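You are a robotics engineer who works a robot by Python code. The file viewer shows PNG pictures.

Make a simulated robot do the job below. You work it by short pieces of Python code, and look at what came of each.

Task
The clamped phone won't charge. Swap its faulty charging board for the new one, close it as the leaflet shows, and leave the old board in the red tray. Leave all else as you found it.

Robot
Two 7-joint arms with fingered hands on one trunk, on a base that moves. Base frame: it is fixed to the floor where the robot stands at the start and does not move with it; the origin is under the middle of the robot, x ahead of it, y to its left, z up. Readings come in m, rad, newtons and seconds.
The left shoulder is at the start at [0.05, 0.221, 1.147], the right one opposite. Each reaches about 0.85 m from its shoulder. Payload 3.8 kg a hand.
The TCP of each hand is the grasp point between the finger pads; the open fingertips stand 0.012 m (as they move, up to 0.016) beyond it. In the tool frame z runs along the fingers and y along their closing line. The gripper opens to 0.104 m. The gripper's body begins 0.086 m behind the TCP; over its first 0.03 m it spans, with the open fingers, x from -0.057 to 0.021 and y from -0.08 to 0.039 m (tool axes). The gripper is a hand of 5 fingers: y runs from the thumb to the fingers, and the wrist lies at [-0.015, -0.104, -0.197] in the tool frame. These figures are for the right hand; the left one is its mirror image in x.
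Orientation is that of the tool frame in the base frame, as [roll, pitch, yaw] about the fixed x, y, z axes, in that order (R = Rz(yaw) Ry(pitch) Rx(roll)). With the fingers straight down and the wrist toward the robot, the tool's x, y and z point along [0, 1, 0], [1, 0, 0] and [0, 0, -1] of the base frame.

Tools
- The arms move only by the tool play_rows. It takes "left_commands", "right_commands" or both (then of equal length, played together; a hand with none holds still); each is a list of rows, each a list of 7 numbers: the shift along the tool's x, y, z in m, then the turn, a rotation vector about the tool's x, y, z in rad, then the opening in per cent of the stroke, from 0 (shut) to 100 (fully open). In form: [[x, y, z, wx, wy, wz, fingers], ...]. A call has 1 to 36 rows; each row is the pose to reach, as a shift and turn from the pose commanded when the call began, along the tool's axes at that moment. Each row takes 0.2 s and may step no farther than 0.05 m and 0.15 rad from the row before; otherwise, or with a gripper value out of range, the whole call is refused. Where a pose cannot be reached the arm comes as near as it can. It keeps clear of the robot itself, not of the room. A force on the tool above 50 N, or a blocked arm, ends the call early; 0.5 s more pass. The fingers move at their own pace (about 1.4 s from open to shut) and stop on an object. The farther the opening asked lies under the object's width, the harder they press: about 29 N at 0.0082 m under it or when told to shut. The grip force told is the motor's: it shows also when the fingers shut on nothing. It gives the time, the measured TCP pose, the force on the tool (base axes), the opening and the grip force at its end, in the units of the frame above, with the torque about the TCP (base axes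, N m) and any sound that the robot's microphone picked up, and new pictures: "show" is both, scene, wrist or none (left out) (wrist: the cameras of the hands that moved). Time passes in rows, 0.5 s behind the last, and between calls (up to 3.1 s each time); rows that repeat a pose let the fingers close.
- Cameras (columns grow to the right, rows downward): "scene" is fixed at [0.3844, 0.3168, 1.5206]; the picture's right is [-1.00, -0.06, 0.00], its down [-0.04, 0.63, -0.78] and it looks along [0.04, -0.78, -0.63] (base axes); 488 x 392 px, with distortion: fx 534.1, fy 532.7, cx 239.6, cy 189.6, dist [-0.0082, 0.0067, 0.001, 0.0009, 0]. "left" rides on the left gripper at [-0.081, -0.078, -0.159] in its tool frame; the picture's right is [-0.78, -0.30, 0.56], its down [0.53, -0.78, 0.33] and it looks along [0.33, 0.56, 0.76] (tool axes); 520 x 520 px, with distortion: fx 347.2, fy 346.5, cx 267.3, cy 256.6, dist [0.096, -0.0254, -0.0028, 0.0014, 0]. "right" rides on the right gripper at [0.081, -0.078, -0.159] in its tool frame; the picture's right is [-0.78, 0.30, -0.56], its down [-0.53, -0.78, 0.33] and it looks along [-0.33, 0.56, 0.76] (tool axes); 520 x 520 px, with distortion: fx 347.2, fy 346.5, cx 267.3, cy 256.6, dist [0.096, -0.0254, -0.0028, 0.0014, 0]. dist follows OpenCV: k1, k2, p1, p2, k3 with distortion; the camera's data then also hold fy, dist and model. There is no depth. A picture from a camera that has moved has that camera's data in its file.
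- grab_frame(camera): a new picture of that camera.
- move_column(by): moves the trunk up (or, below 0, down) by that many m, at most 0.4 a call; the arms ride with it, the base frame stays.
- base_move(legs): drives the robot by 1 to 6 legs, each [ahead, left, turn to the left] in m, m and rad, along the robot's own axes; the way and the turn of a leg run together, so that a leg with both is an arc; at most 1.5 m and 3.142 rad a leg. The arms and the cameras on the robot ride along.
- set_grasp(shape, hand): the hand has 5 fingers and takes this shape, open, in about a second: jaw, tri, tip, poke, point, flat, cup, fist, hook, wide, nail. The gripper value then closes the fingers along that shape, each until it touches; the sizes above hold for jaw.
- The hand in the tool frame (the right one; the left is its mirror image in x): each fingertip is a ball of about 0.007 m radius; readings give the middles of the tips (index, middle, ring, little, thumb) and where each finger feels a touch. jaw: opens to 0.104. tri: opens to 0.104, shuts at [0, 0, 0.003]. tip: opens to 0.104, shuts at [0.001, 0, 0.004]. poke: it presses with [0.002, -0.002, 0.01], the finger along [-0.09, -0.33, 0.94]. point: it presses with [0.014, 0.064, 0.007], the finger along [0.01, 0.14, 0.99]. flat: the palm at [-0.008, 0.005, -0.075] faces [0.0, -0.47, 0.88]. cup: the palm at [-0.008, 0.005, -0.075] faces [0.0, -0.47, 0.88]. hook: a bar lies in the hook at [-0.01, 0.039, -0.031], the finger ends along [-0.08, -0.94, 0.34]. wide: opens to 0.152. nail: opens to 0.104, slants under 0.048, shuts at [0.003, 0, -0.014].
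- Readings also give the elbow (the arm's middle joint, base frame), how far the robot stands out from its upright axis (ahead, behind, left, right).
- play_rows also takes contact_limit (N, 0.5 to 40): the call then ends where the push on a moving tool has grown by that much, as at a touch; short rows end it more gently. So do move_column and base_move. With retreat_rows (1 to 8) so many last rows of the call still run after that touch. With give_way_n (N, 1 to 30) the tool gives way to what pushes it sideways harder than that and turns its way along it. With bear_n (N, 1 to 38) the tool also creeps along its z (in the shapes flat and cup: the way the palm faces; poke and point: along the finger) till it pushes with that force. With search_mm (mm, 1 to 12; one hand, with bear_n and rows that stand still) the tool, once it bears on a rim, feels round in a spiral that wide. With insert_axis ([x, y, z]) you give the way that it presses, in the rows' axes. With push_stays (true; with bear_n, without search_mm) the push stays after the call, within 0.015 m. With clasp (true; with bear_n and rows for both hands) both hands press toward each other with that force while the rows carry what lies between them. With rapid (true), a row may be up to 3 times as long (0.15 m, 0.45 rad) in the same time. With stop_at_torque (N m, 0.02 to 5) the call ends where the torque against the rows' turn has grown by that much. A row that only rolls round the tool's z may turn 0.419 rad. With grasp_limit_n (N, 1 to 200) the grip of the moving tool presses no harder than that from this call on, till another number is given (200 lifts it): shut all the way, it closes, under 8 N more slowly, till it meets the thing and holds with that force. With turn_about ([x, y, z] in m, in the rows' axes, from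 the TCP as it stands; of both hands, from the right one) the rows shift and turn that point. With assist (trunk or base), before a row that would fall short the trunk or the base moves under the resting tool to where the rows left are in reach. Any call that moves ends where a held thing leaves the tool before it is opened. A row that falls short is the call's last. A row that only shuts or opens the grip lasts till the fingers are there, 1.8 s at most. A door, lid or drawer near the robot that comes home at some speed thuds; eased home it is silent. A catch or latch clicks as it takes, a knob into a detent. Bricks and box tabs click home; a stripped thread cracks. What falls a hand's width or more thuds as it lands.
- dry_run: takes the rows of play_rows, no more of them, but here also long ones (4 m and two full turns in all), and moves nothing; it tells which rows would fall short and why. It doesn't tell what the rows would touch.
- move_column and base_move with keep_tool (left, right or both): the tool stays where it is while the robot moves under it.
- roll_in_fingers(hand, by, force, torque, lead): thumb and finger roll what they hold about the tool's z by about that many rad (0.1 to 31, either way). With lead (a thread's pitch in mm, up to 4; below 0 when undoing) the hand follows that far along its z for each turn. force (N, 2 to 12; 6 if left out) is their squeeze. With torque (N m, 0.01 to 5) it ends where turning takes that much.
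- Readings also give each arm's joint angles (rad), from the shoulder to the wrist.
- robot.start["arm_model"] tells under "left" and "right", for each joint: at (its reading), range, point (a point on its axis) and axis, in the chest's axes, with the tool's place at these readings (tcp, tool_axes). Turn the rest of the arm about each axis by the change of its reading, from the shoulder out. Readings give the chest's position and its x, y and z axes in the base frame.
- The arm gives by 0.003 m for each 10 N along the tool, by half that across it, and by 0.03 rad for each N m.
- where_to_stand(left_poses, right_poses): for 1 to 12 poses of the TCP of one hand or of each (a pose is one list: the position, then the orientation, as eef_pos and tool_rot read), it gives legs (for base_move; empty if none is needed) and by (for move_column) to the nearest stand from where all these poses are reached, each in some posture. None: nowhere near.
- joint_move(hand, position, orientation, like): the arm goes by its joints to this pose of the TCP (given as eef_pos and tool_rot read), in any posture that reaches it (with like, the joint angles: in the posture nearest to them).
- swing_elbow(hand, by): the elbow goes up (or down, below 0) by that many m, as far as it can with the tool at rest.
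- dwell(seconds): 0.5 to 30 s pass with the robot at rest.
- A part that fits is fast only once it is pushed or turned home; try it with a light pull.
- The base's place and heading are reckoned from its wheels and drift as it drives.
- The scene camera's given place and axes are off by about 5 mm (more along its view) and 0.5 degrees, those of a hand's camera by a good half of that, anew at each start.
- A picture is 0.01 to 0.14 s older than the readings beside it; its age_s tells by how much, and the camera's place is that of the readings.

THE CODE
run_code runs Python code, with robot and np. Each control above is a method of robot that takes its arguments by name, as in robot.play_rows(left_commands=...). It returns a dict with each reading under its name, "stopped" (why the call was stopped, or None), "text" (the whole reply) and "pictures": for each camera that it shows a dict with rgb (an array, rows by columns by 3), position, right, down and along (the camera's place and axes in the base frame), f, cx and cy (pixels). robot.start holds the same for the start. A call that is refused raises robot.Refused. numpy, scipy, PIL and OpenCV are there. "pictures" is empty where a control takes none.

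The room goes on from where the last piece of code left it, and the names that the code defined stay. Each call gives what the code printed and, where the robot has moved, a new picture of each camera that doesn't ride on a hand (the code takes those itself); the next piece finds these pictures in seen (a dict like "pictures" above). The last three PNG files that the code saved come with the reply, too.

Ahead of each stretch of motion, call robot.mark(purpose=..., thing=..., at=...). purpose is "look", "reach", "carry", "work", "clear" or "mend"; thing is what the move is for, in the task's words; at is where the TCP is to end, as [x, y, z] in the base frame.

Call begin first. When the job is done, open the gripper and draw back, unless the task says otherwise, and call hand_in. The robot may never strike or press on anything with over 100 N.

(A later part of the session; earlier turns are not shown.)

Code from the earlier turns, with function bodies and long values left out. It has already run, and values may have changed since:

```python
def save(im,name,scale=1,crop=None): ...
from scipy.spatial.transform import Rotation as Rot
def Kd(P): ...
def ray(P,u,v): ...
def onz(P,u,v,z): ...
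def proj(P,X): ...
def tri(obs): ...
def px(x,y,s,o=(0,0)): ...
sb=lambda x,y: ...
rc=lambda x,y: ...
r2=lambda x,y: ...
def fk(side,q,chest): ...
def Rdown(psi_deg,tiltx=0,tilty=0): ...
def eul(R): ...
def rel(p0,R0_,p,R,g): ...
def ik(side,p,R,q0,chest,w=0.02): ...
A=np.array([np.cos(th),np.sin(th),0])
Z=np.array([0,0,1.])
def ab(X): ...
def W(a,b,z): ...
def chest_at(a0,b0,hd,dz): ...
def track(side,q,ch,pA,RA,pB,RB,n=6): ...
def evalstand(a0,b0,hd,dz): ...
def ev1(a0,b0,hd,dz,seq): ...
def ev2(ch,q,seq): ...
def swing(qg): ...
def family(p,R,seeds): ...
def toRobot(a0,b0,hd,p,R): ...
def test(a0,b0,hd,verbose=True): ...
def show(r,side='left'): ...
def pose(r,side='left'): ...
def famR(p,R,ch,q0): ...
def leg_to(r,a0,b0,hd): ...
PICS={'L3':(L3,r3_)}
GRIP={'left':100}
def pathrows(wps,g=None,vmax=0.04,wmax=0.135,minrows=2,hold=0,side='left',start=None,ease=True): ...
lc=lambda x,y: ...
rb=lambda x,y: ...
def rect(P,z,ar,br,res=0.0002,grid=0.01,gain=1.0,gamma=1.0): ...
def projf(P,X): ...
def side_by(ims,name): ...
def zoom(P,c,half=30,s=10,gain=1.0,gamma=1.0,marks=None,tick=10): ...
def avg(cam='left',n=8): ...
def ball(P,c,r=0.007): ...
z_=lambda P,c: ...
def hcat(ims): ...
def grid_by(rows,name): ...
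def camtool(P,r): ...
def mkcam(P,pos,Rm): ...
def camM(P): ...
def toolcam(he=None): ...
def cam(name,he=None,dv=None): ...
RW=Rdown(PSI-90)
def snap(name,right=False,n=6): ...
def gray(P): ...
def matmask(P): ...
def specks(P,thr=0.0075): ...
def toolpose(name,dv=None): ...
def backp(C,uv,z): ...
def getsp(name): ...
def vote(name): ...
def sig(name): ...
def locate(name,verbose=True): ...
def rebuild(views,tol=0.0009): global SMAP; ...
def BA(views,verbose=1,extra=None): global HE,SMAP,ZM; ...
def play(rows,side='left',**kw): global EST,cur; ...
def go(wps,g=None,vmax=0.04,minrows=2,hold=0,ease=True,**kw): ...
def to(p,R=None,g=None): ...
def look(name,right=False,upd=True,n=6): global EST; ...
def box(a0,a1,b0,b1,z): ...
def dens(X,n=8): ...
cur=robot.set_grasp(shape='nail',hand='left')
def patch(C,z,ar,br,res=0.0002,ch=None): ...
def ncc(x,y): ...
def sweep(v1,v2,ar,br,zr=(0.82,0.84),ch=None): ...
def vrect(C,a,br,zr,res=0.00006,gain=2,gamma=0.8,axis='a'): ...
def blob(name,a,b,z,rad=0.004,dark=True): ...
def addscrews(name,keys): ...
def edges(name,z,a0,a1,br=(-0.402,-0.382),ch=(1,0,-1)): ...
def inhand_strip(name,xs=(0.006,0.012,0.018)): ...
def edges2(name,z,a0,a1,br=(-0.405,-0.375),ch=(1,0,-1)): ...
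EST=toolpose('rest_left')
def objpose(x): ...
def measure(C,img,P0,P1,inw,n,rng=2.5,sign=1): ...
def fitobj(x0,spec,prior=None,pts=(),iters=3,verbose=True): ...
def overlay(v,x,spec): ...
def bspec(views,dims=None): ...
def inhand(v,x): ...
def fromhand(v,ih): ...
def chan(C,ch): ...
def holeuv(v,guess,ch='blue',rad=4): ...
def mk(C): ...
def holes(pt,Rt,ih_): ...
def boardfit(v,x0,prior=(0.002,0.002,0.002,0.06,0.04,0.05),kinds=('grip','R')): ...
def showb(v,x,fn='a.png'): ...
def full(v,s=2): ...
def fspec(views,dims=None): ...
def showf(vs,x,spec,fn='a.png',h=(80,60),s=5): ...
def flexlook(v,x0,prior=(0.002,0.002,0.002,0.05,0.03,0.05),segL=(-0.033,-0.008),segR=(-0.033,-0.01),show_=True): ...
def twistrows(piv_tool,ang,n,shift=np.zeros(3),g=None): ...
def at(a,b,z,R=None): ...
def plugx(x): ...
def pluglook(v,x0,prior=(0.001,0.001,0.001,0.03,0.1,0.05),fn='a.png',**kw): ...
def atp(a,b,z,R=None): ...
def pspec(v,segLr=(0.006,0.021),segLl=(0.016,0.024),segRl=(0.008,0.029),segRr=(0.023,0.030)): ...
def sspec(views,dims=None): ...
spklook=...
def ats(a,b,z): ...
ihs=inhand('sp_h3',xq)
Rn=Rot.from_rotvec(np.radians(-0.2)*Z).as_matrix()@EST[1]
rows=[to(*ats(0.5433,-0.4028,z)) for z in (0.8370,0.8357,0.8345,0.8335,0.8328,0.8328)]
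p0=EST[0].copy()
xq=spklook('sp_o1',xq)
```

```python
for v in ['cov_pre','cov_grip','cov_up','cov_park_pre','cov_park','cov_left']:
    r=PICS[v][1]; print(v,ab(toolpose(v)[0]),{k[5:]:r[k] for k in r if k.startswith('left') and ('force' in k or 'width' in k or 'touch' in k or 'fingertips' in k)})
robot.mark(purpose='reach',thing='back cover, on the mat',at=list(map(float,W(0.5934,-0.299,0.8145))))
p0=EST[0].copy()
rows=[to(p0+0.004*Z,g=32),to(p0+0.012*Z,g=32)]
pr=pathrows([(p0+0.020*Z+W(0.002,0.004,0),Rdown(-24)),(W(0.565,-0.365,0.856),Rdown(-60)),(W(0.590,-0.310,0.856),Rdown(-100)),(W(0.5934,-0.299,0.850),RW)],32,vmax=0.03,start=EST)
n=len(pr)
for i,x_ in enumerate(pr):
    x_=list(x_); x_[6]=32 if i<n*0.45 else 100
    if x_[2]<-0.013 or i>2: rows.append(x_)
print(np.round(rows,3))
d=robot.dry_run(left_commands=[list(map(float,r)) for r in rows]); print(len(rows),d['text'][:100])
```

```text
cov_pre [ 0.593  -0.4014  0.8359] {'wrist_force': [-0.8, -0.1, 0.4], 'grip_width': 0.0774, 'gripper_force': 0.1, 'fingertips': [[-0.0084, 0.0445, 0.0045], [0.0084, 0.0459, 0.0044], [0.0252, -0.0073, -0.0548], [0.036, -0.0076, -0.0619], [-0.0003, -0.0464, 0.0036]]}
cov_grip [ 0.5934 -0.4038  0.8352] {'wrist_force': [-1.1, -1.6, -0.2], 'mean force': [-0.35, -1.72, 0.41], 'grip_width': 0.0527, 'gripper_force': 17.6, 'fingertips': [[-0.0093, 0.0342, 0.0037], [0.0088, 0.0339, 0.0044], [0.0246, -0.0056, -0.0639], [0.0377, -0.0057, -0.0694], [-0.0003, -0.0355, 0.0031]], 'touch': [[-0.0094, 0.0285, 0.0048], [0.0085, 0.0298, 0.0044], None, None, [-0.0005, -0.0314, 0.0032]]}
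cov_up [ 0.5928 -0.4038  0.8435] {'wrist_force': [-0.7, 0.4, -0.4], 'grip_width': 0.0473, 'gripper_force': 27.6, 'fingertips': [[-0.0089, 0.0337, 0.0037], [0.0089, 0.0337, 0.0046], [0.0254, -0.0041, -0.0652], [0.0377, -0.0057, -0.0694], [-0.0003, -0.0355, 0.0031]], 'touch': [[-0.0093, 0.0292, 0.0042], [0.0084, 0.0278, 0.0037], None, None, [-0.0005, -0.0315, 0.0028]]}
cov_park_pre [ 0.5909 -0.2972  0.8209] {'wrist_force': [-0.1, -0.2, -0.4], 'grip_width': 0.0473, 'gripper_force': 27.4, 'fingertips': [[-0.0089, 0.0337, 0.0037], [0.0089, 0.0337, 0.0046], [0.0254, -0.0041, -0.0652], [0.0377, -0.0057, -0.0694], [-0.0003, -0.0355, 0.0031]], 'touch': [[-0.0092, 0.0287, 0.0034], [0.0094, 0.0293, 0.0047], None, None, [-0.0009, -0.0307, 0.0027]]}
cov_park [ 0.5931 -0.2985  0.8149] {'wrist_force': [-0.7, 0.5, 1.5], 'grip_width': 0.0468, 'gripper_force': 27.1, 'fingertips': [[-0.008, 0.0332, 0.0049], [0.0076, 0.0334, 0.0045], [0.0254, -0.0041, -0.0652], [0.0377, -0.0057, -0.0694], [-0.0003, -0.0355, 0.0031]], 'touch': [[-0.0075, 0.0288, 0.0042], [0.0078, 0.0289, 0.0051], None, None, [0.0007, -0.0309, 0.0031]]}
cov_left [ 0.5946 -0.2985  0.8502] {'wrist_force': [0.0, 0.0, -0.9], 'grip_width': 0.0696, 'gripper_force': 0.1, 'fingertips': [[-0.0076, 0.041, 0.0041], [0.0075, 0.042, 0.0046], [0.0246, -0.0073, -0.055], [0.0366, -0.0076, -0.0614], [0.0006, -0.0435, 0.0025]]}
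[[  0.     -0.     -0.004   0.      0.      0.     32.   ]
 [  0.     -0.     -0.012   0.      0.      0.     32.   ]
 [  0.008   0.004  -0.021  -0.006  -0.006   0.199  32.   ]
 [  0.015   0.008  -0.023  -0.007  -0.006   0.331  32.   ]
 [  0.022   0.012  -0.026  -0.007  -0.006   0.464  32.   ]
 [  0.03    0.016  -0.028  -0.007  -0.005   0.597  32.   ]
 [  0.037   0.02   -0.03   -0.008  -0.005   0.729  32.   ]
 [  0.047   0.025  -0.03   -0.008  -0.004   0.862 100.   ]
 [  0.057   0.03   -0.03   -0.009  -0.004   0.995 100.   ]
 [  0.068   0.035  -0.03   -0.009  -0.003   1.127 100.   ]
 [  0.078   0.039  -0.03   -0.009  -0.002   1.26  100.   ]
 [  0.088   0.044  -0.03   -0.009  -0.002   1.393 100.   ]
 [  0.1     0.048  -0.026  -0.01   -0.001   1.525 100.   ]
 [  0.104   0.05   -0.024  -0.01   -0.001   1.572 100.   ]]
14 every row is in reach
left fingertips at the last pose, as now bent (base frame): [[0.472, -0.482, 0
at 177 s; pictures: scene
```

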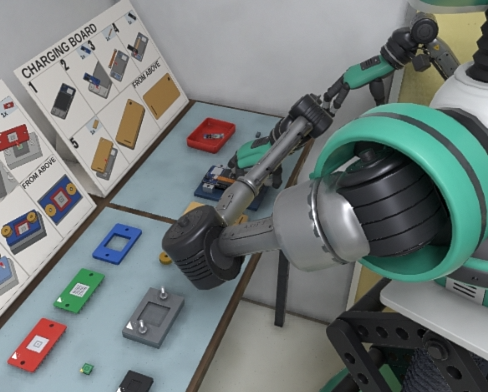

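```python
r=play(rows)
cur=robot.set_grasp(shape='tri',hand='left'); GRIP['left']=100; print(cur['stopped'],cur['left_fingertips'])
C=look('cv_h',right=True)
full('cv_h').save('a.png')
hcat([rect(cam(v),0.8095,(0.52,0.665),(-0.34,-0.255),res=0.0002,grid=0.01) for v in ['cv_h','cov_left']]+[rect(cam(v),0.8355,(0.52,0.665),(-0.445,-0.36),res=0.0002,grid=0.01) for v in ['cov_pre']]).save('b.png')
zoom(cam('cv_hR'),(165,65),(90,65),5,1.3,0.9,tick=20).save('c.png')
```

```text
Traceback (most recent call last):
  File "code151", line 1, in <module>
    r=play(rows)
  File "code30", line 5, in play
    r=robot.play_rows(**{side+'_commands':[list(map(float,x)) for x in rows]},**kw); cur=r; GRIP[side]=rows[-1][6]; LOG.append(r); show(r,side)
Refused: row 3 steps farther than a row can; nothing moved
at 177 s; pictures: scene
```

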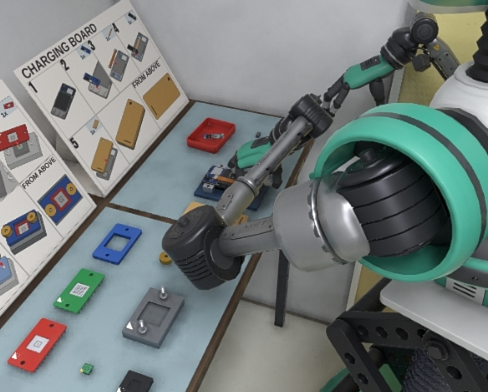

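```python
rows[1]=list(rows[1]); rows[1][5]=0.07
r=play(rows)
cur=robot.set_grasp(shape='tri',hand='left'); GRIP['left']=100; print(cur['stopped'],cur['left_fingertips'])
C=look('cv_h',right=True)
full('cv_h').save('a.png')
hcat([rect(cam(v),0.8095,(0.52,0.665),(-0.34,-0.255),res=0.0002,grid=0.01) for v in ['cv_h','cov_left']]+[rect(cam(v),0.8355,(0.52,0.665),(-0.445,-0.36),res=0.0002,grid=0.01) for v in ['cov_pre']]).save('b.png')
zoom(cam('cv_hR'),(165,65),(90,65),5,1.3,0.9,tick=20).save('c.png')
```

```text
t 179.7 stopped None | ab [ 0.5951 -0.2993  0.8487] psi -106.90 z-axis [ 0.     0.002 -1.   ] | F [-0.1, 0.5, 0.2] M [0.03, -0.01, 0.0] | w 0.104 gf 0.1
None [[-0.0082, 0.0542, 0.0038], [0.0085, 0.0519, 0.0053], [0.0251, -0.0072, -0.0551], [0.0364, -0.0078, -0.0623], [-0.0004, -0.0591, 0.0024]]
cv_h n 74 of 95 rms 0.14 TCP [ 0.5942 -0.2996  0.8493] psi -106.79 zax [-0.0001  0.0003] dv [-0.0004 -0.0001  0.0003 -0.0008 -0.0001  0.0002] sd [0.     0.     0.0001]
   true-EST [ 0.8222 -0.5529 -0.7248] mm [0.02 0.   0.01] deg
at 181 s; pictures: scene, a.png, b.png, c.png
```

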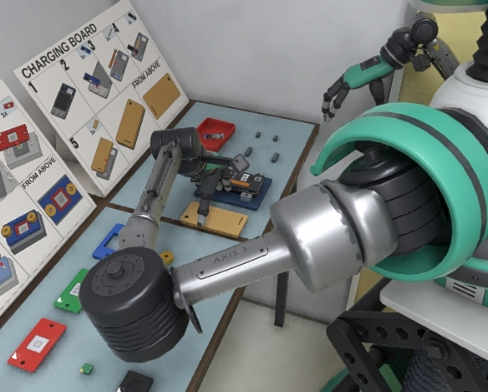

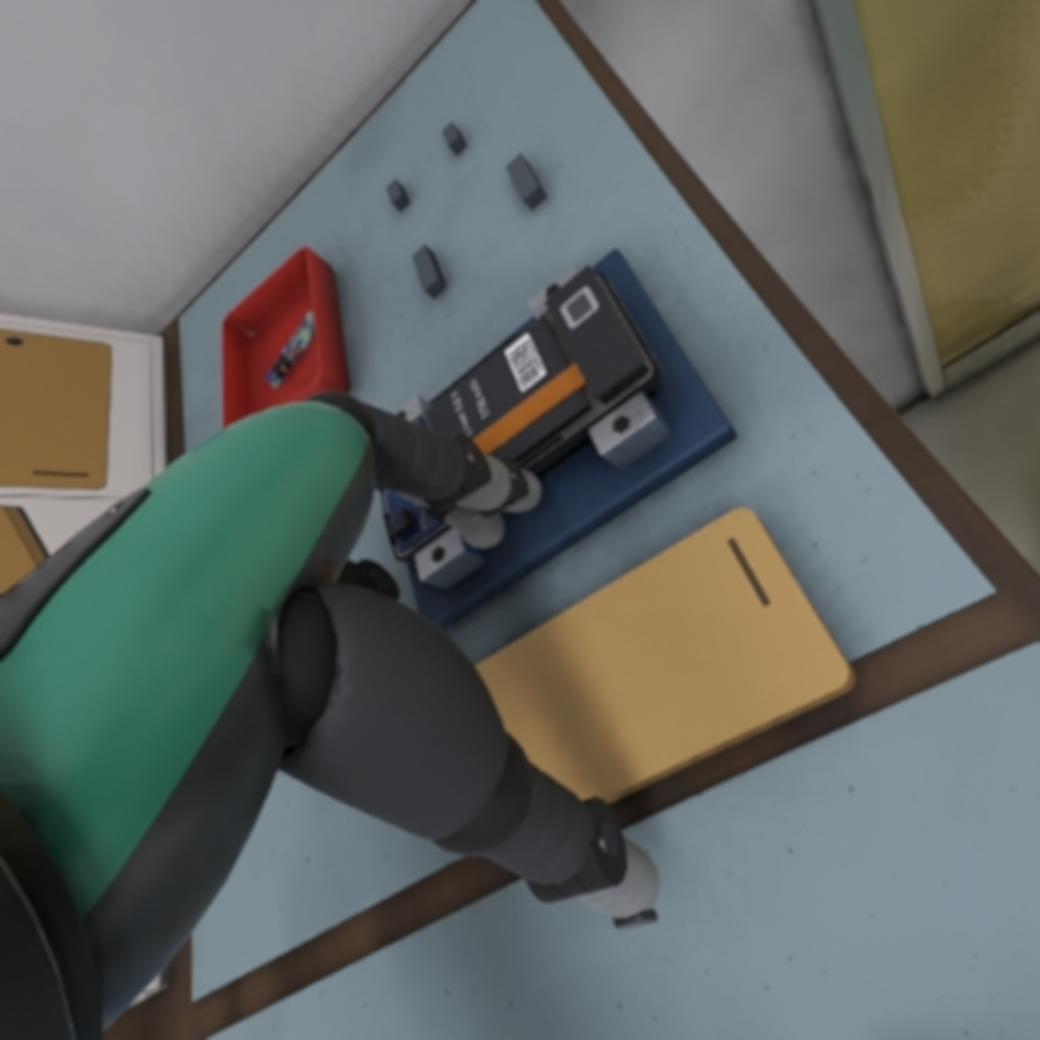

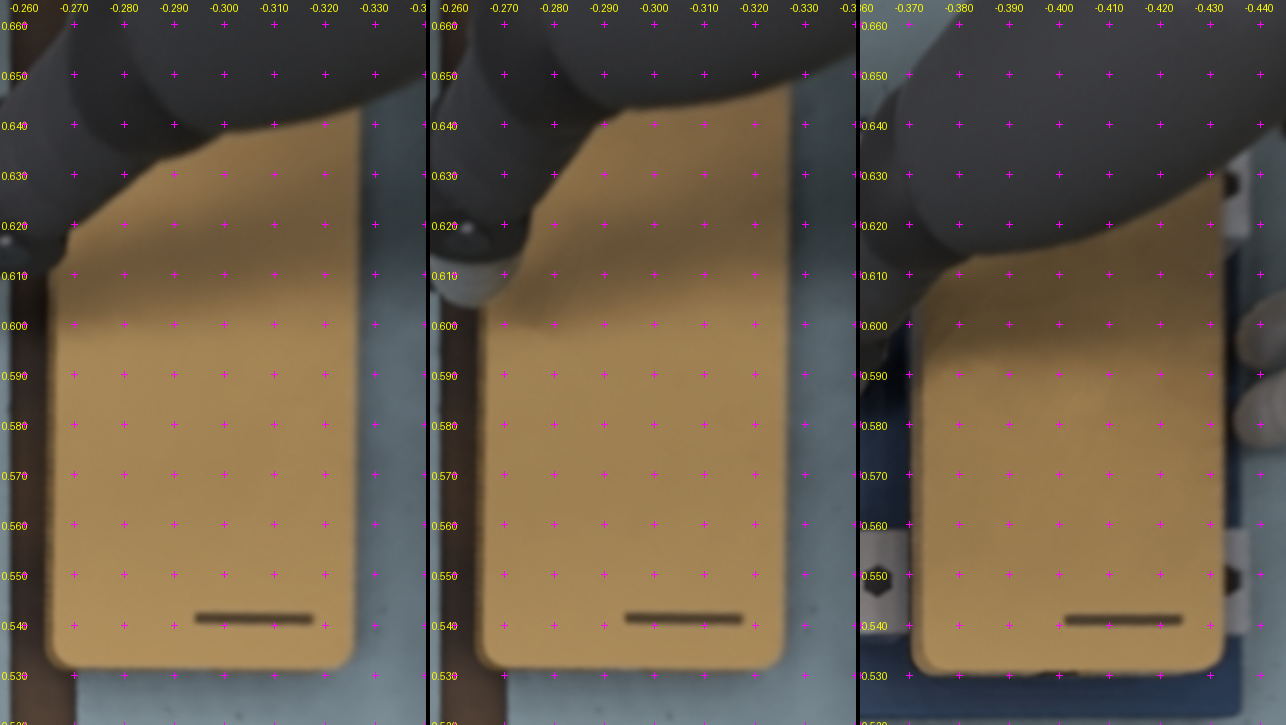

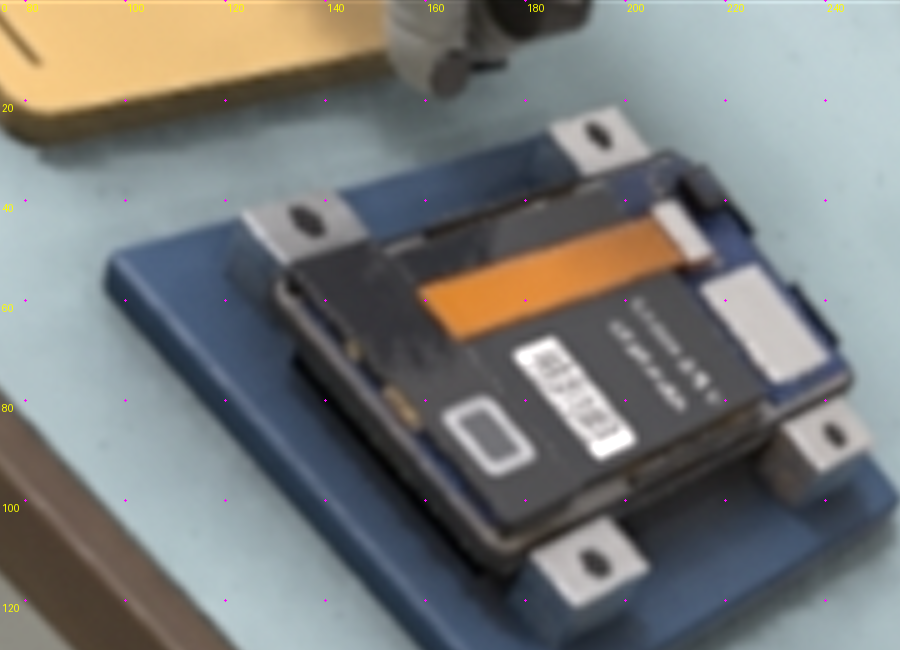

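```python
hcat([zoom(cam(v),(185,70),(65,50),6,1.4,0.9,tick=20) for v in ['cov_leftR','cv_hR']]).save('c.png')
CD=[0.0619,0.0302,-0.0517,0.0022,-0.0217,0.001]
def cspec(views,dims=None):
    def spec(x):
        l,w,sa,s0,s1,sh=dims if dims is not None else x[6:12]; S=[]
        for v,parts,(e0,e1) in views:
            if 's' in parts:
                S+=[(v,(1,1,0),-1,(sa+sh,s0-0.002,0),(sa+sh,s1+0.002,0),(-1,0,0),6),(v,(1,1,0),-1,(sa-sh,s0-0.002,0),(sa-sh,s1+0.002,0),(1,0,0),6),
                    (v,(1,1,0),-1,(sa-0.0002,s0,0),(sa+0.0002,s0,0),(0,-1,0),2),(v,(1,1,0),-1,(sa-0.0002,s1,0),(sa+0.0002,s1,0),(0,1,0),2)]
            if 'r' in parts: S+=[(v,(1,0,-0.6),1,(e0,-w,0),(e1,-w,0),(0,1,0),16)]
            if 'l' in parts: S+=[(v,(1,0,-0.6),1,(e0,w,0),(min(e1,0.0) if not v.endswith('R') else e1,w,0),(0,-1,0),12)]
            if 'n' in parts: S+=[(v,(1,0,-0.6),1,(-l,-w+0.007,0),(-l,w-0.007,0),(1,0,0),12)]
            if 'f' in parts: S+=[(v,(1,0,-0.6),1,(l,-w+0.007,0),(l,-0.01,0),(-1,0,0),6)]
        return S
    return spec
spc=cspec([('cv_h','srn',(-0.054,0.03)),('cov_left','srn',(-0.054,0.03))])
xc=fitobj([0.5933,-0.2963,0.8095,0,0,-0.008]+CD,spc,(0.003,0.003,0.0005,0.005,0.005,0.05,0.0002,0.0002,0.001,0.001,0.001,0.0003))
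CD2=list(xc[6:12]); showf(['cv_h'],xc,spc,h=(110,90),s=4)
hcat([zoom(cam('cov_pre'),(320,300),(110,100),3,1.3,0.9,tick=20),zoom(cam('cov_gripR'),(185,70),(70,60),5,1.3,0.9,tick=20)]).save('b.png')
```

```text
pos [ 0.5932 -0.2962  0.8095] rot deg [-0.01 -0.15 -0.55] extra [ 61.9005  30.1739 -51.701    1.7042 -21.8907   1.0636] | sd mm [0.21 0.33 0.5 ] deg [0.28 0.21 0.1 ] rms px 0.06
at 181 s; pictures: c.png, a.png, b.png
```

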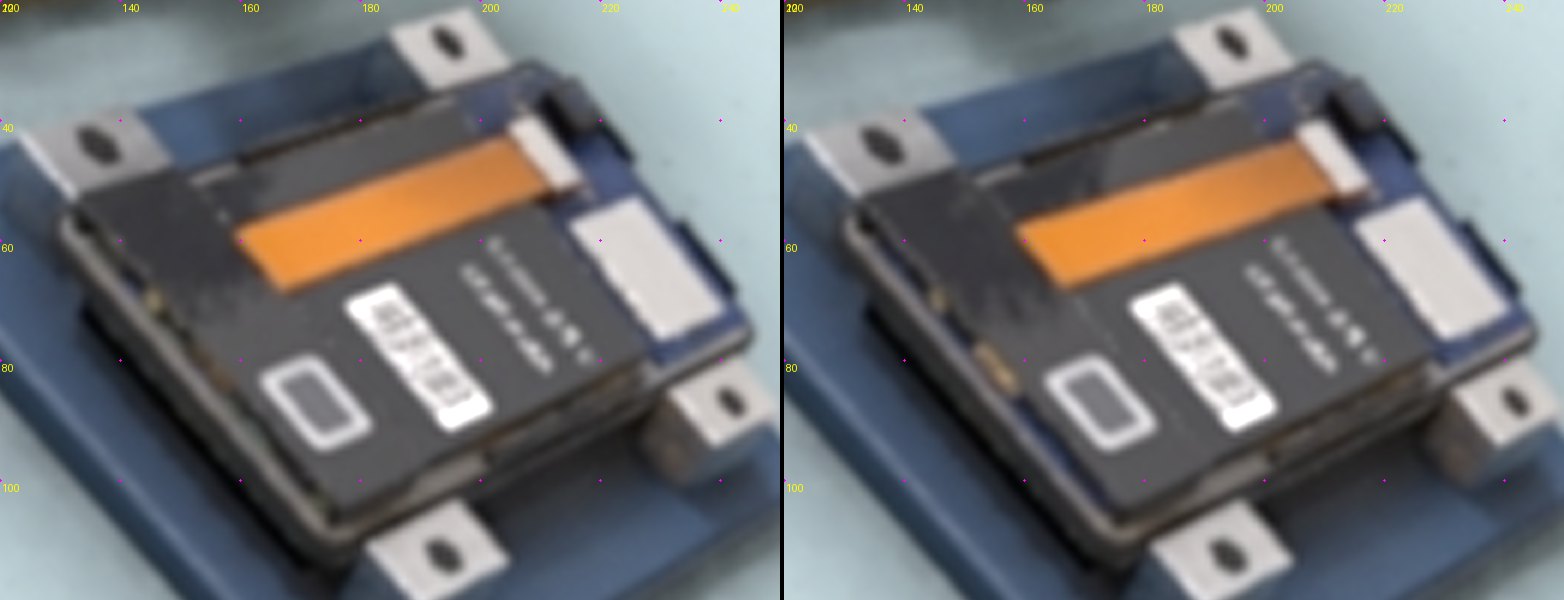

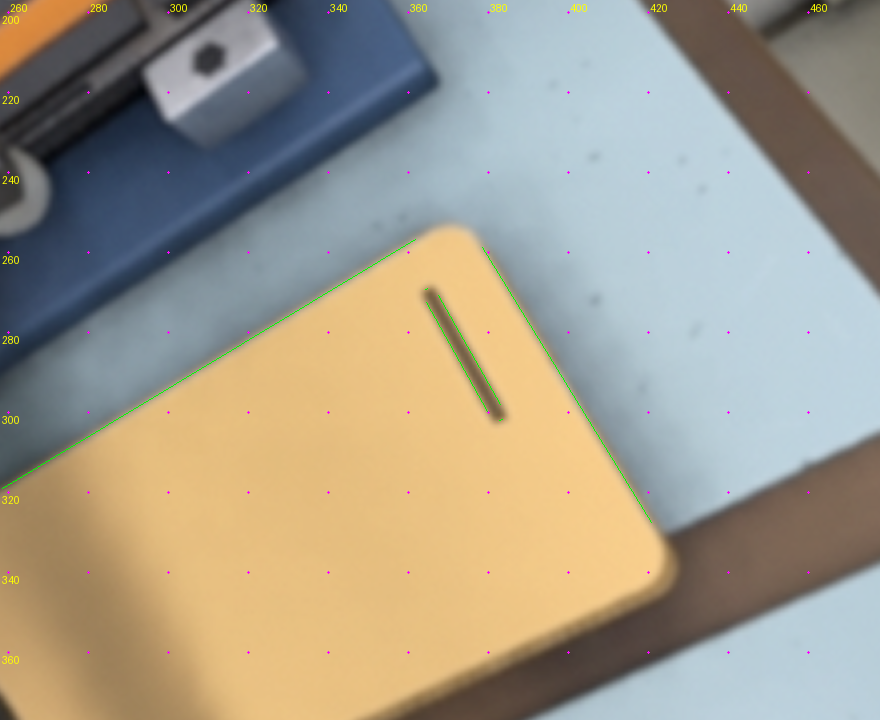

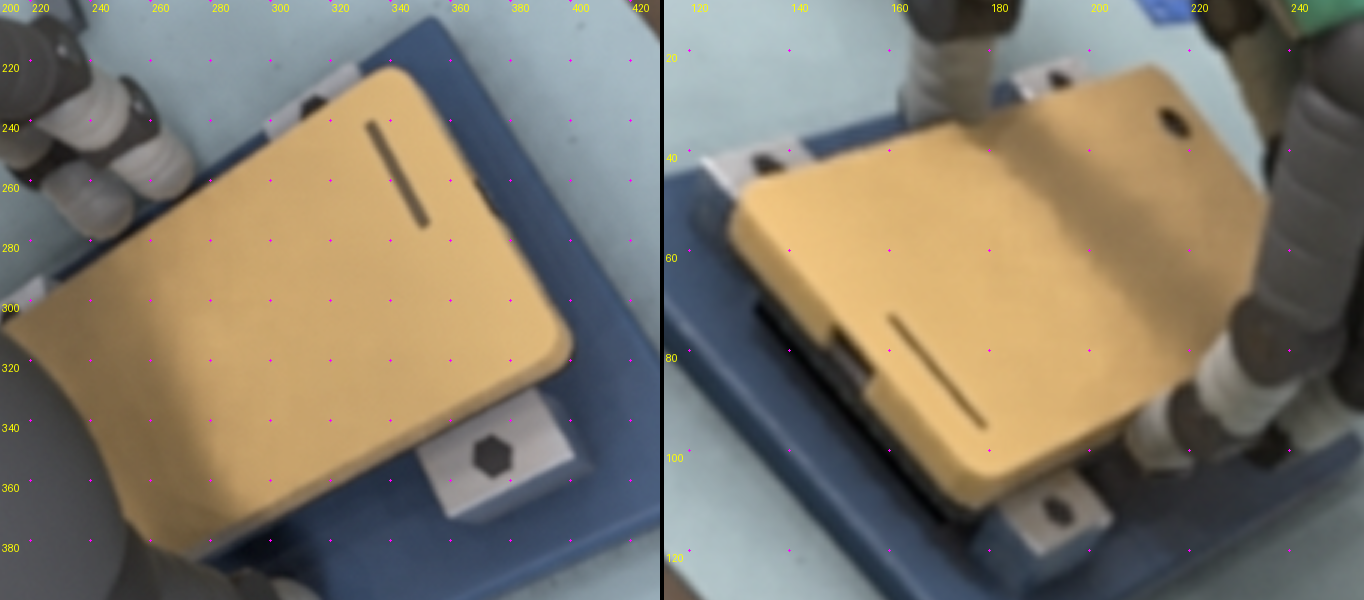

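```python
def covlook(v,x0,prior=(0.003,0.003,0.003,0.05,0.05,0.05),fn='a.png',useR=True,hole=True):
    def sp(x):
        S=cspec([(v,'sr',(-0.054,-0.014))],CD2)(x)
        S+=[s for s in cspec([(v,'r',(0.016,0.026))],CD2)(x)][:0]
        if useR:
            S+=cspec([(v+'R','s',(0,0))],CD2)(x)
            l,w=CD2[:2]
            S+=[(v+'R',(1,0,-0.6),1,(-0.054,w,0),(-0.012,w,0),(0,-1,0),10),(v+'R',(1,0,-0.6),1,(0.018,w,0),(0.054,w,0),(0,-1,0),8),(v+'R',(1,0,-0.6),1,(l,w-0.008,0),(l,0.002,0),(-1,0,0),6)]
        return S
    x=fitobj(x0,sp,prior); x=fitobj(x,sp,prior,verbose=False); print('  in hand',inhand(v,x)[0],'x',x[:3],np.degrees(x[3:6]).round(2))
    ims=[zoom(cam(v),(320,300),(110,100),3,1.3,0.9,overlay(v,x,sp),tick=20)]
    if useR: ims.append(zoom(cam(v+'R'),(185,65),(70,60),5,1.3,0.9,overlay(v+'R',x,sp),tick=20))
    hcat(ims).save(fn); return x
xch=covlook('cov_pre',[0.5928,-0.403,0.8355,0,0,0],fn='b.png')
xch=covlook('cov_grip',xch,fn='b.png')
RC=Rot.from_rotvec(np.radians(-1.0)*A).as_matrix()@Rdown(-107.35)
pg=W(0.5933,-0.2972,0.8135)
r=play([to(W(0.5935,-0.2978,0.840),RC,g=68),to(W(0.5934,-0.2973,0.829),RC,g=68),to(pg+0.008*Z,RC,g=68)])
C=look('cv_pre')
print(cur['left_fingertips'])
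pt_,Rt_=toolpose('cv_pre'); p,R=objpose(xc); print('cover in tool',Rt_.T@(p-pt_))
full('cv_pre').save('a.png')
```

```text
pos [ 0.5929 -0.4027  0.8355] rot deg [ 0.01  0.04 -0.28] extra [] | sd mm [0.05 0.09 0.06] deg [0.23 0.08 0.08] rms px 0.27
  in hand [-0.0001  0.0013  0.0004] x [ 0.5929 -0.4027  0.8355] [ 0.01  0.04 -0.29]
pos [ 0.593  -0.403   0.8355] rot deg [-0.23  0.03 -0.13] extra [] | sd mm [0.04 0.08 0.06] deg [0.21 0.08 0.08] rms px 0.19
  in hand [-0.0004 -0.0008 -0.0003] x [ 0.593  -0.403   0.8355] [-0.23  0.03 -0.13]
t 181.7 stopped None | ab [ 0.5931 -0.2975  0.8197] psi -107.30 z-axis [-0.001 -0.022 -1.   ] | F [0.0, -0.8, -0.3] M [-0.01, 0.0, 0.01] | w 0.0753 gf 5.0
cv_pre n 63 of 87 rms 0.14 TCP [ 0.5924 -0.2971  0.8208] psi -107.30 zax [-0.003  -0.0197] dv [-0.0001 -0.0005  0.0009  0.0006  0.0002  0.0003] sd [0.     0.     0.0001]
   true-EST [-0.8922  0.1038 -0.6872] mm [-0.07  0.2   0.04] deg
[[-0.0086, 0.0407, 0.0044], [0.009, 0.0412, 0.0044], [0.0253, -0.007, -0.0563], [0.0364, -0.0078, -0.0623], [-0.0005, -0.0437, 0.0042]]
cover in tool [ 0.0008 -0.0012  0.0113]
at 182 s; pictures: scene, b.png, a.png
```

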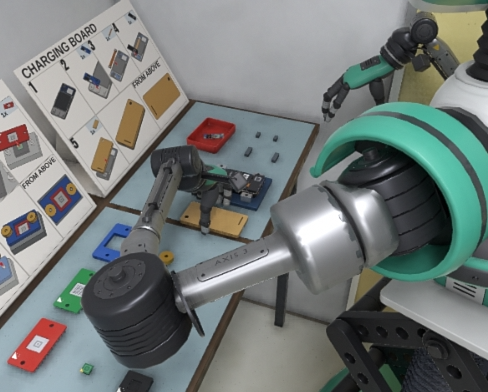

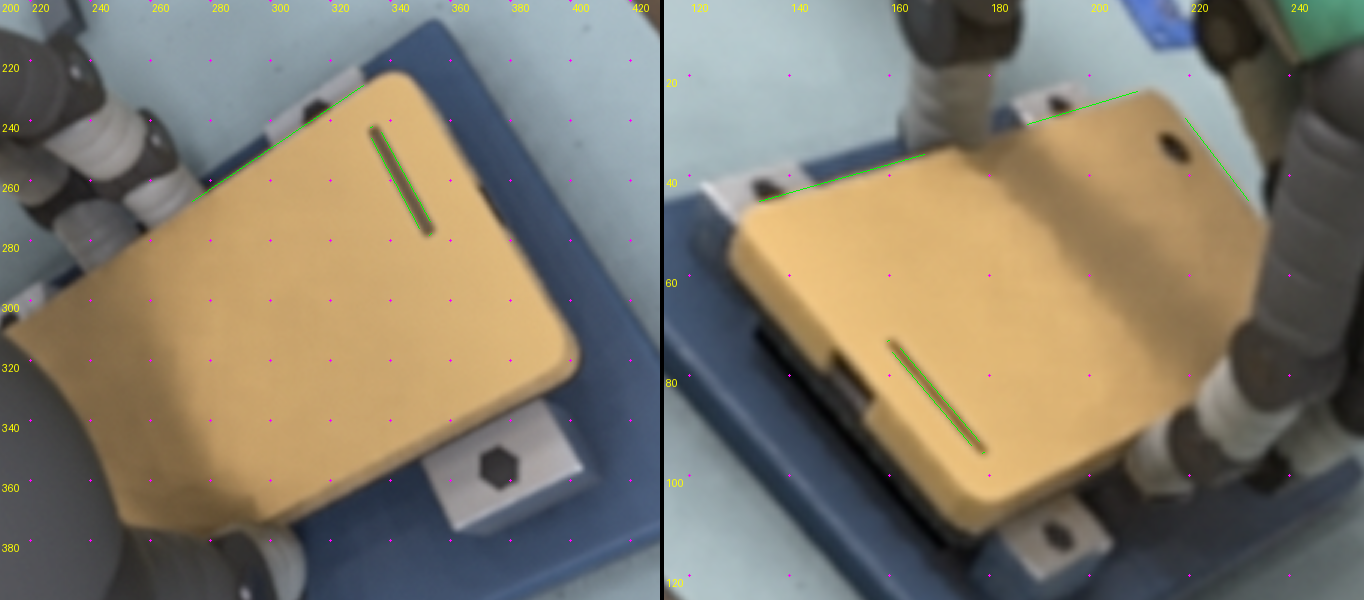

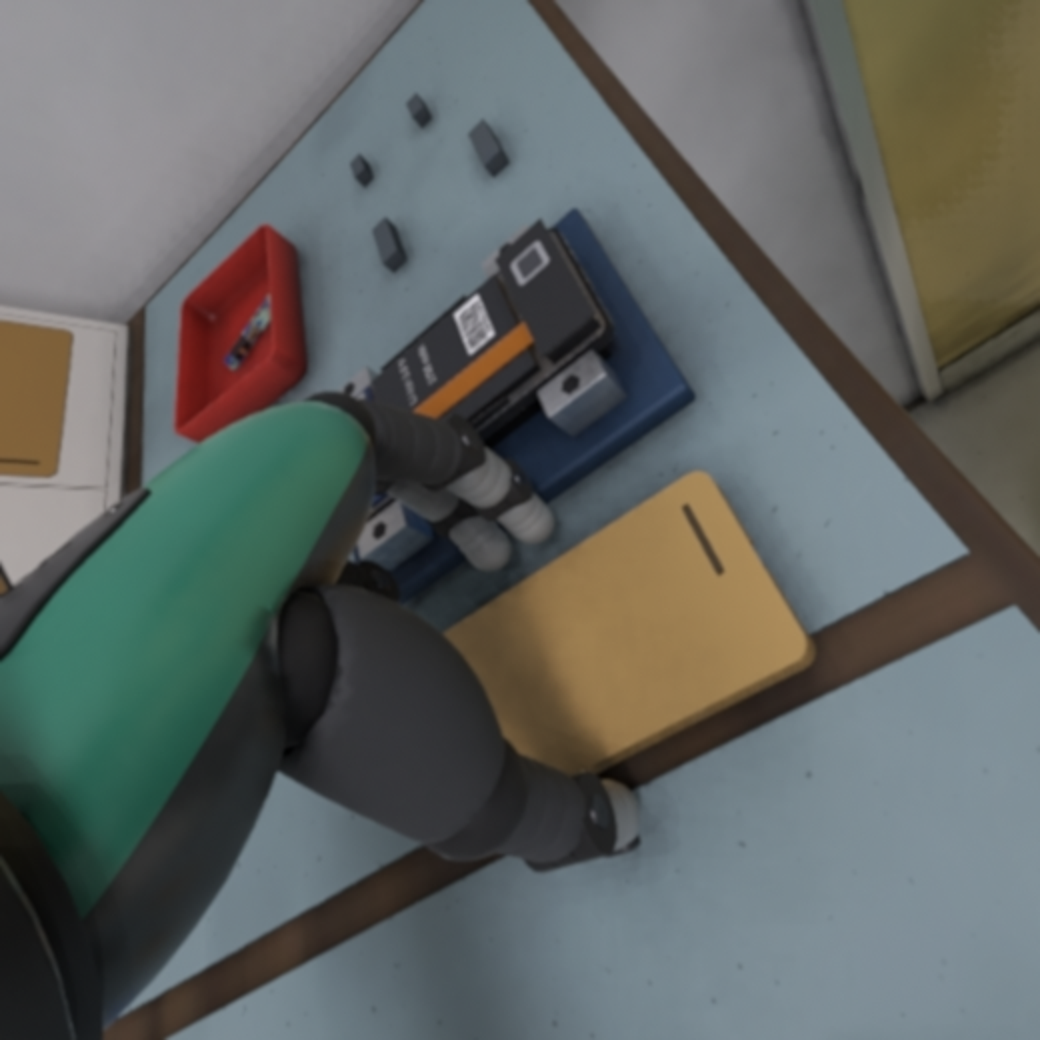

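```python
pg=W(0.5932,-0.2971,0.8128)
rows=[to(pg+dz*Z,RC,g=63) for dz in (0.005,0.003,0.0015,0.0,0.0)]
r=play(rows,contact_limit=3,grasp_limit_n=12)
C=look('cv_low')
print(cur.get('left_touch'),cur['left_fingertips'])
pt_,Rt_=toolpose('cv_low'); p,R=objpose(xc); print('cover in tool',Rt_.T@(p-pt_))
print([ab(pt_+Rt_@np.array(f)) for f in np.array(cur['left_fingertips'])[[0,1,4]]])
```

```text
t 183.0 stopped None | ab [ 0.5932 -0.2964  0.8145] psi -107.37 z-axis [ 0.006 -0.014 -1.   ] | F [0.2, 0.4, 2.6] M [0.09, -0.03, 0.02] | w 0.0665 gf 0.1
cv_low n 65 of 90 rms 0.15 TCP [ 0.5937 -0.2968  0.8143] psi -107.30 zax [ 0.0054 -0.0141] dv [ 0.0001 -0.0003 -0.0004 -0.0004  0.0001 -0.0005] sd [0.     0.     0.0001]
   true-EST [0.5122 0.2519 1.5489] mm [ 0.1  -0.35  0.05] deg
[None, None, None, None, [-0.004, -0.0462, 0.0103]] [[-0.0085, 0.0396, 0.004], [0.0095, 0.0403, 0.0041], [0.0246, -0.0068, -0.055], [0.0364, -0.0078, -0.0623], [0.0006, -0.0413, 0.0033]]
cover in tool [-0.0006 -0.0007  0.0049]
[array([ 0.5849, -0.3364,  0.8109]), array([ 0.6029, -0.3373,  0.8109]), array([ 0.5947, -0.2556,  0.8105])]
at 183 s; pictures: scene
```

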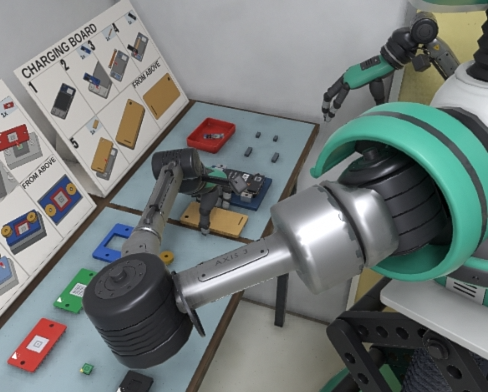

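```python
pg=EST[0].copy()
r=play([to(pg,g=30),to(pg,g=30),to(pg,g=30),to(pg,g=30)],grasp_limit_n=10,bear_n=4)
print(cur.get('left_touch'),cur['left_fingertips'])
C=look('cv_grip')
xg=covlook('cv_grip',xc[:6],prior=(0.002,0.002,0.0004,0.01,0.01,0.05),useR=False)
pt_,Rt_=toolpose('cv_grip'); print([ab(pt_+Rt_@np.array(f)) for f in np.array(cur['left_fingertips'])[[0,1,4]]])
```

```text
t 184.7 stopped None | ab [ 0.5932 -0.2959  0.8146] psi -107.37 z-axis [ 0.006 -0.014 -1.   ] | F [-0.1, 0.9, 4.4] M [0.08, -0.05, 0.01] | w 0.0536 gf 9.8
[[-0.0096, 0.0275, 0.004], [0.0085, 0.0274, 0.0039], None, None, [-0.0015, -0.0337, 0.0049]] [[-0.0086, 0.0333, 0.0038], [0.0083, 0.0332, 0.0041], [0.0253, -0.0061, -0.0643], [0.0358, -0.0074, -0.0684], [-0.0005, -0.0375, 0.0031]]
cv_grip n 70 of 95 rms 0.15 TCP [ 0.5936 -0.2962  0.8145] psi -107.27 zax [ 0.0066 -0.0132] dv [-0.0001 -0.0002 -0.0004 -0.0001 -0.0009 -0.0001] sd [0.     0.     0.0001]
   true-EST [ 0.3278 -0.3756 -0.1207] mm [ 0.01 -0.04  0.09] deg
pos [ 0.593  -0.2941  0.8094] rot deg [ 0.07 -0.08 -0.06] extra [] | sd mm [0.09 0.26 0.38] deg [0.31 0.39 0.24] rms px 0.06
  in hand [-0.0006 -0.0022  0.005 ] x [ 0.593  -0.2941  0.8095] [ 0.08 -0.05 -0.06]
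[array([ 0.5847, -0.3295,  0.8111]), array([ 0.6016, -0.3296,  0.8109]), array([ 0.5934, -0.2588,  0.8109])]
at 185 s; pictures: scene, a.png
```

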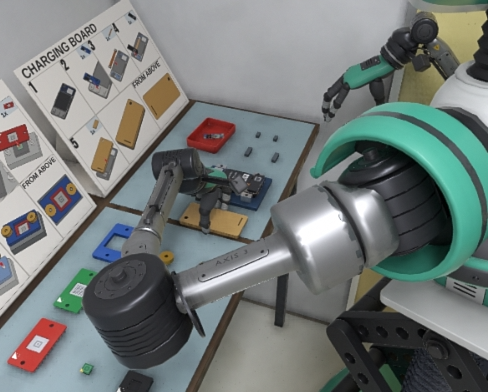

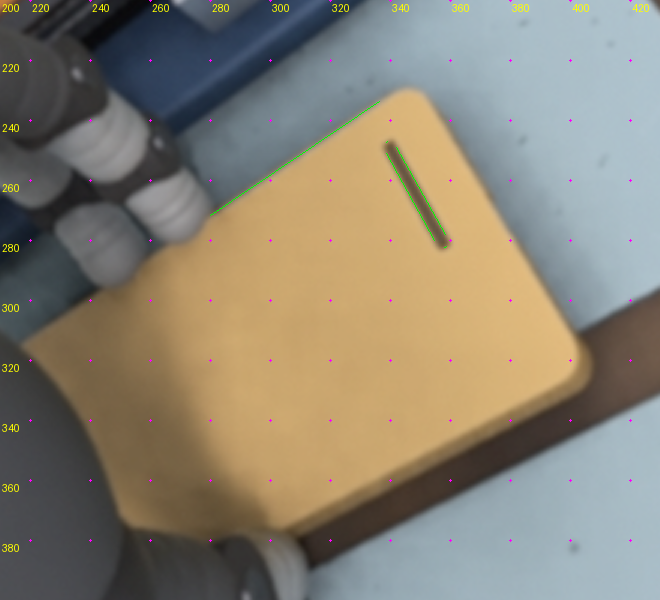

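```python
robot.mark(purpose='carry',thing='back cover, onto the phone',at=list(map(float,W(0.5935,-0.405,0.8405))))
ihc=inhand('cv_grip',xg)
p0=EST[0].copy()
r=play([to(p0+0.003*Z),to(p0+0.008*Z),to(p0+0.014*Z)])
print(cur.get('left_touch'),cur['left_fingertips'])
C=look('cv_up')
xg=covlook('cv_up',fromhand('cv_up',ihc),prior=(0.002,0.002,0.001,0.03,0.03,0.05),useR=False)
```

```text
t 185.7 stopped None | ab [ 0.5935 -0.297   0.826 ] psi -107.19 z-axis [ 0.007 -0.016 -1.   ] | F [0.0, -0.1, -0.1] M [-0.02, -0.03, -0.01] | w 0.045 gf 9.4
[[-0.0091, 0.0278, 0.0099], [0.0077, 0.0283, 0.0099], None, None, [0.0048, -0.0308, 0.0111]] [[-0.0087, 0.0282, 0.0033], [0.0093, 0.0295, 0.0037], [0.0245, -0.0053, -0.0641], [0.037, -0.0054, -0.0689], [0.0003, -0.0302, 0.0029]]
cv_up n 72 of 102 rms 0.15 TCP [ 0.5937 -0.2968  0.8267] psi -107.29 zax [ 0.0061 -0.0162] dv [ 0.0006  0.0001  0.0006 -0.0003  0.0004 -0.001 ] sd [0.     0.     0.0001]
   true-EST [ 0.1489 -0.5426 -1.7705] mm [-0.16  0.08 -0.02] deg
pos [ 0.5924 -0.2958  0.8214] rot deg [ 9.93 -3.18  1.67] extra [] | sd mm [0.19 0.55 1.03] deg [0.47 0.46 0.29] rms px 0.37
  in hand [-0.0014 -0.0029  0.0054] x [ 0.5924 -0.294   0.8213] [ 5.32 -2.73  1.07]
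at 186 s; pictures: scene, a.png
```

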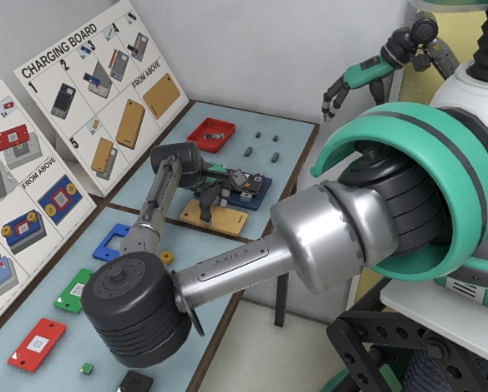

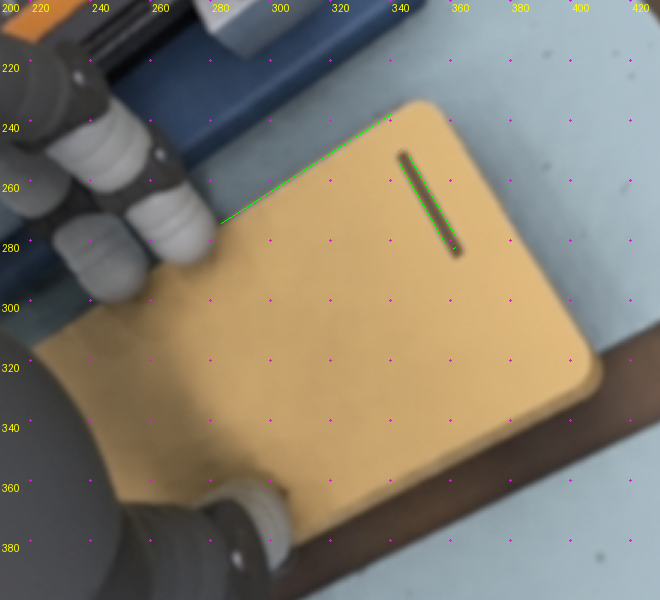

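```python
snap('cv_upb',True,6); locate('cv_upb'); locate('cv_upbR',False)
def covlook2(v,x0,prior,fn='a.png'):
    def sp(x):
        l,w=CD2[:2]
        S=cspec([(v,'srn',(-0.054,-0.014))],CD2)(x)+[(v,(1,0,-0.6),1,(0.018,-w,0),(0.026,-w,0),(0,1,0),4)]
        S+=cspec([(v+'R','s',(0,0))],CD2)(x)[:2]
        return S
    x=fitobj(x0,sp,prior); x=fitobj(x,sp,prior,verbose=False); print('  in hand',inhand(v,x)[0],'x',x[:3],np.degrees(x[3:6]).round(2))
    ims=[zoom(cam(v),(320,300),(110,100),3,1.3,0.9,overlay(v,x,sp),tick=20),zoom(cam(v+'R'),(130,35),(70,35),6,1.3,0.9,overlay(v+'R',x,sp),tick=20)]
    hcat(ims).save(fn); return x
xg=covlook2('cv_upb',[0.593,-0.2955,0.8165,0,0,0],(0.002,0.002,0.004,0.03,0.03,0.05))
hcat([zoom(cam('cv_hR'),(130,35),(70,35),6,1.3,0.9,tick=20),zoom(cam('cv_upbR'),(130,35),(70,35),6,1.3,0.9,tick=20)]).save('b.png')
S=avg('scene',4)
zoom(S,(215,205),(50,40),8,1.2,0.9,tick=20).save('c.png')
```

```text
cv_upb n 71 of 98 rms 0.15 TCP [ 0.5937 -0.2968  0.8267] psi -107.29 zax [ 0.0062 -0.0163] dv [ 0.0006  0.0001  0.0006 -0.0004  0.0003 -0.001 ] sd [0.     0.     0.0001]
pos [ 0.5932 -0.2953  0.8155] rot deg [-1.39 -1.63  0.22] extra [] | sd mm [0.05 0.15 0.37] deg [0.42 0.28 0.13] rms px 0.25
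  in hand [-0.0006 -0.0017  0.011 ] x [ 0.5932 -0.2952  0.8156] [-1.36 -1.65  0.22]
at 186 s; pictures: a.png, b.png, c.png
```

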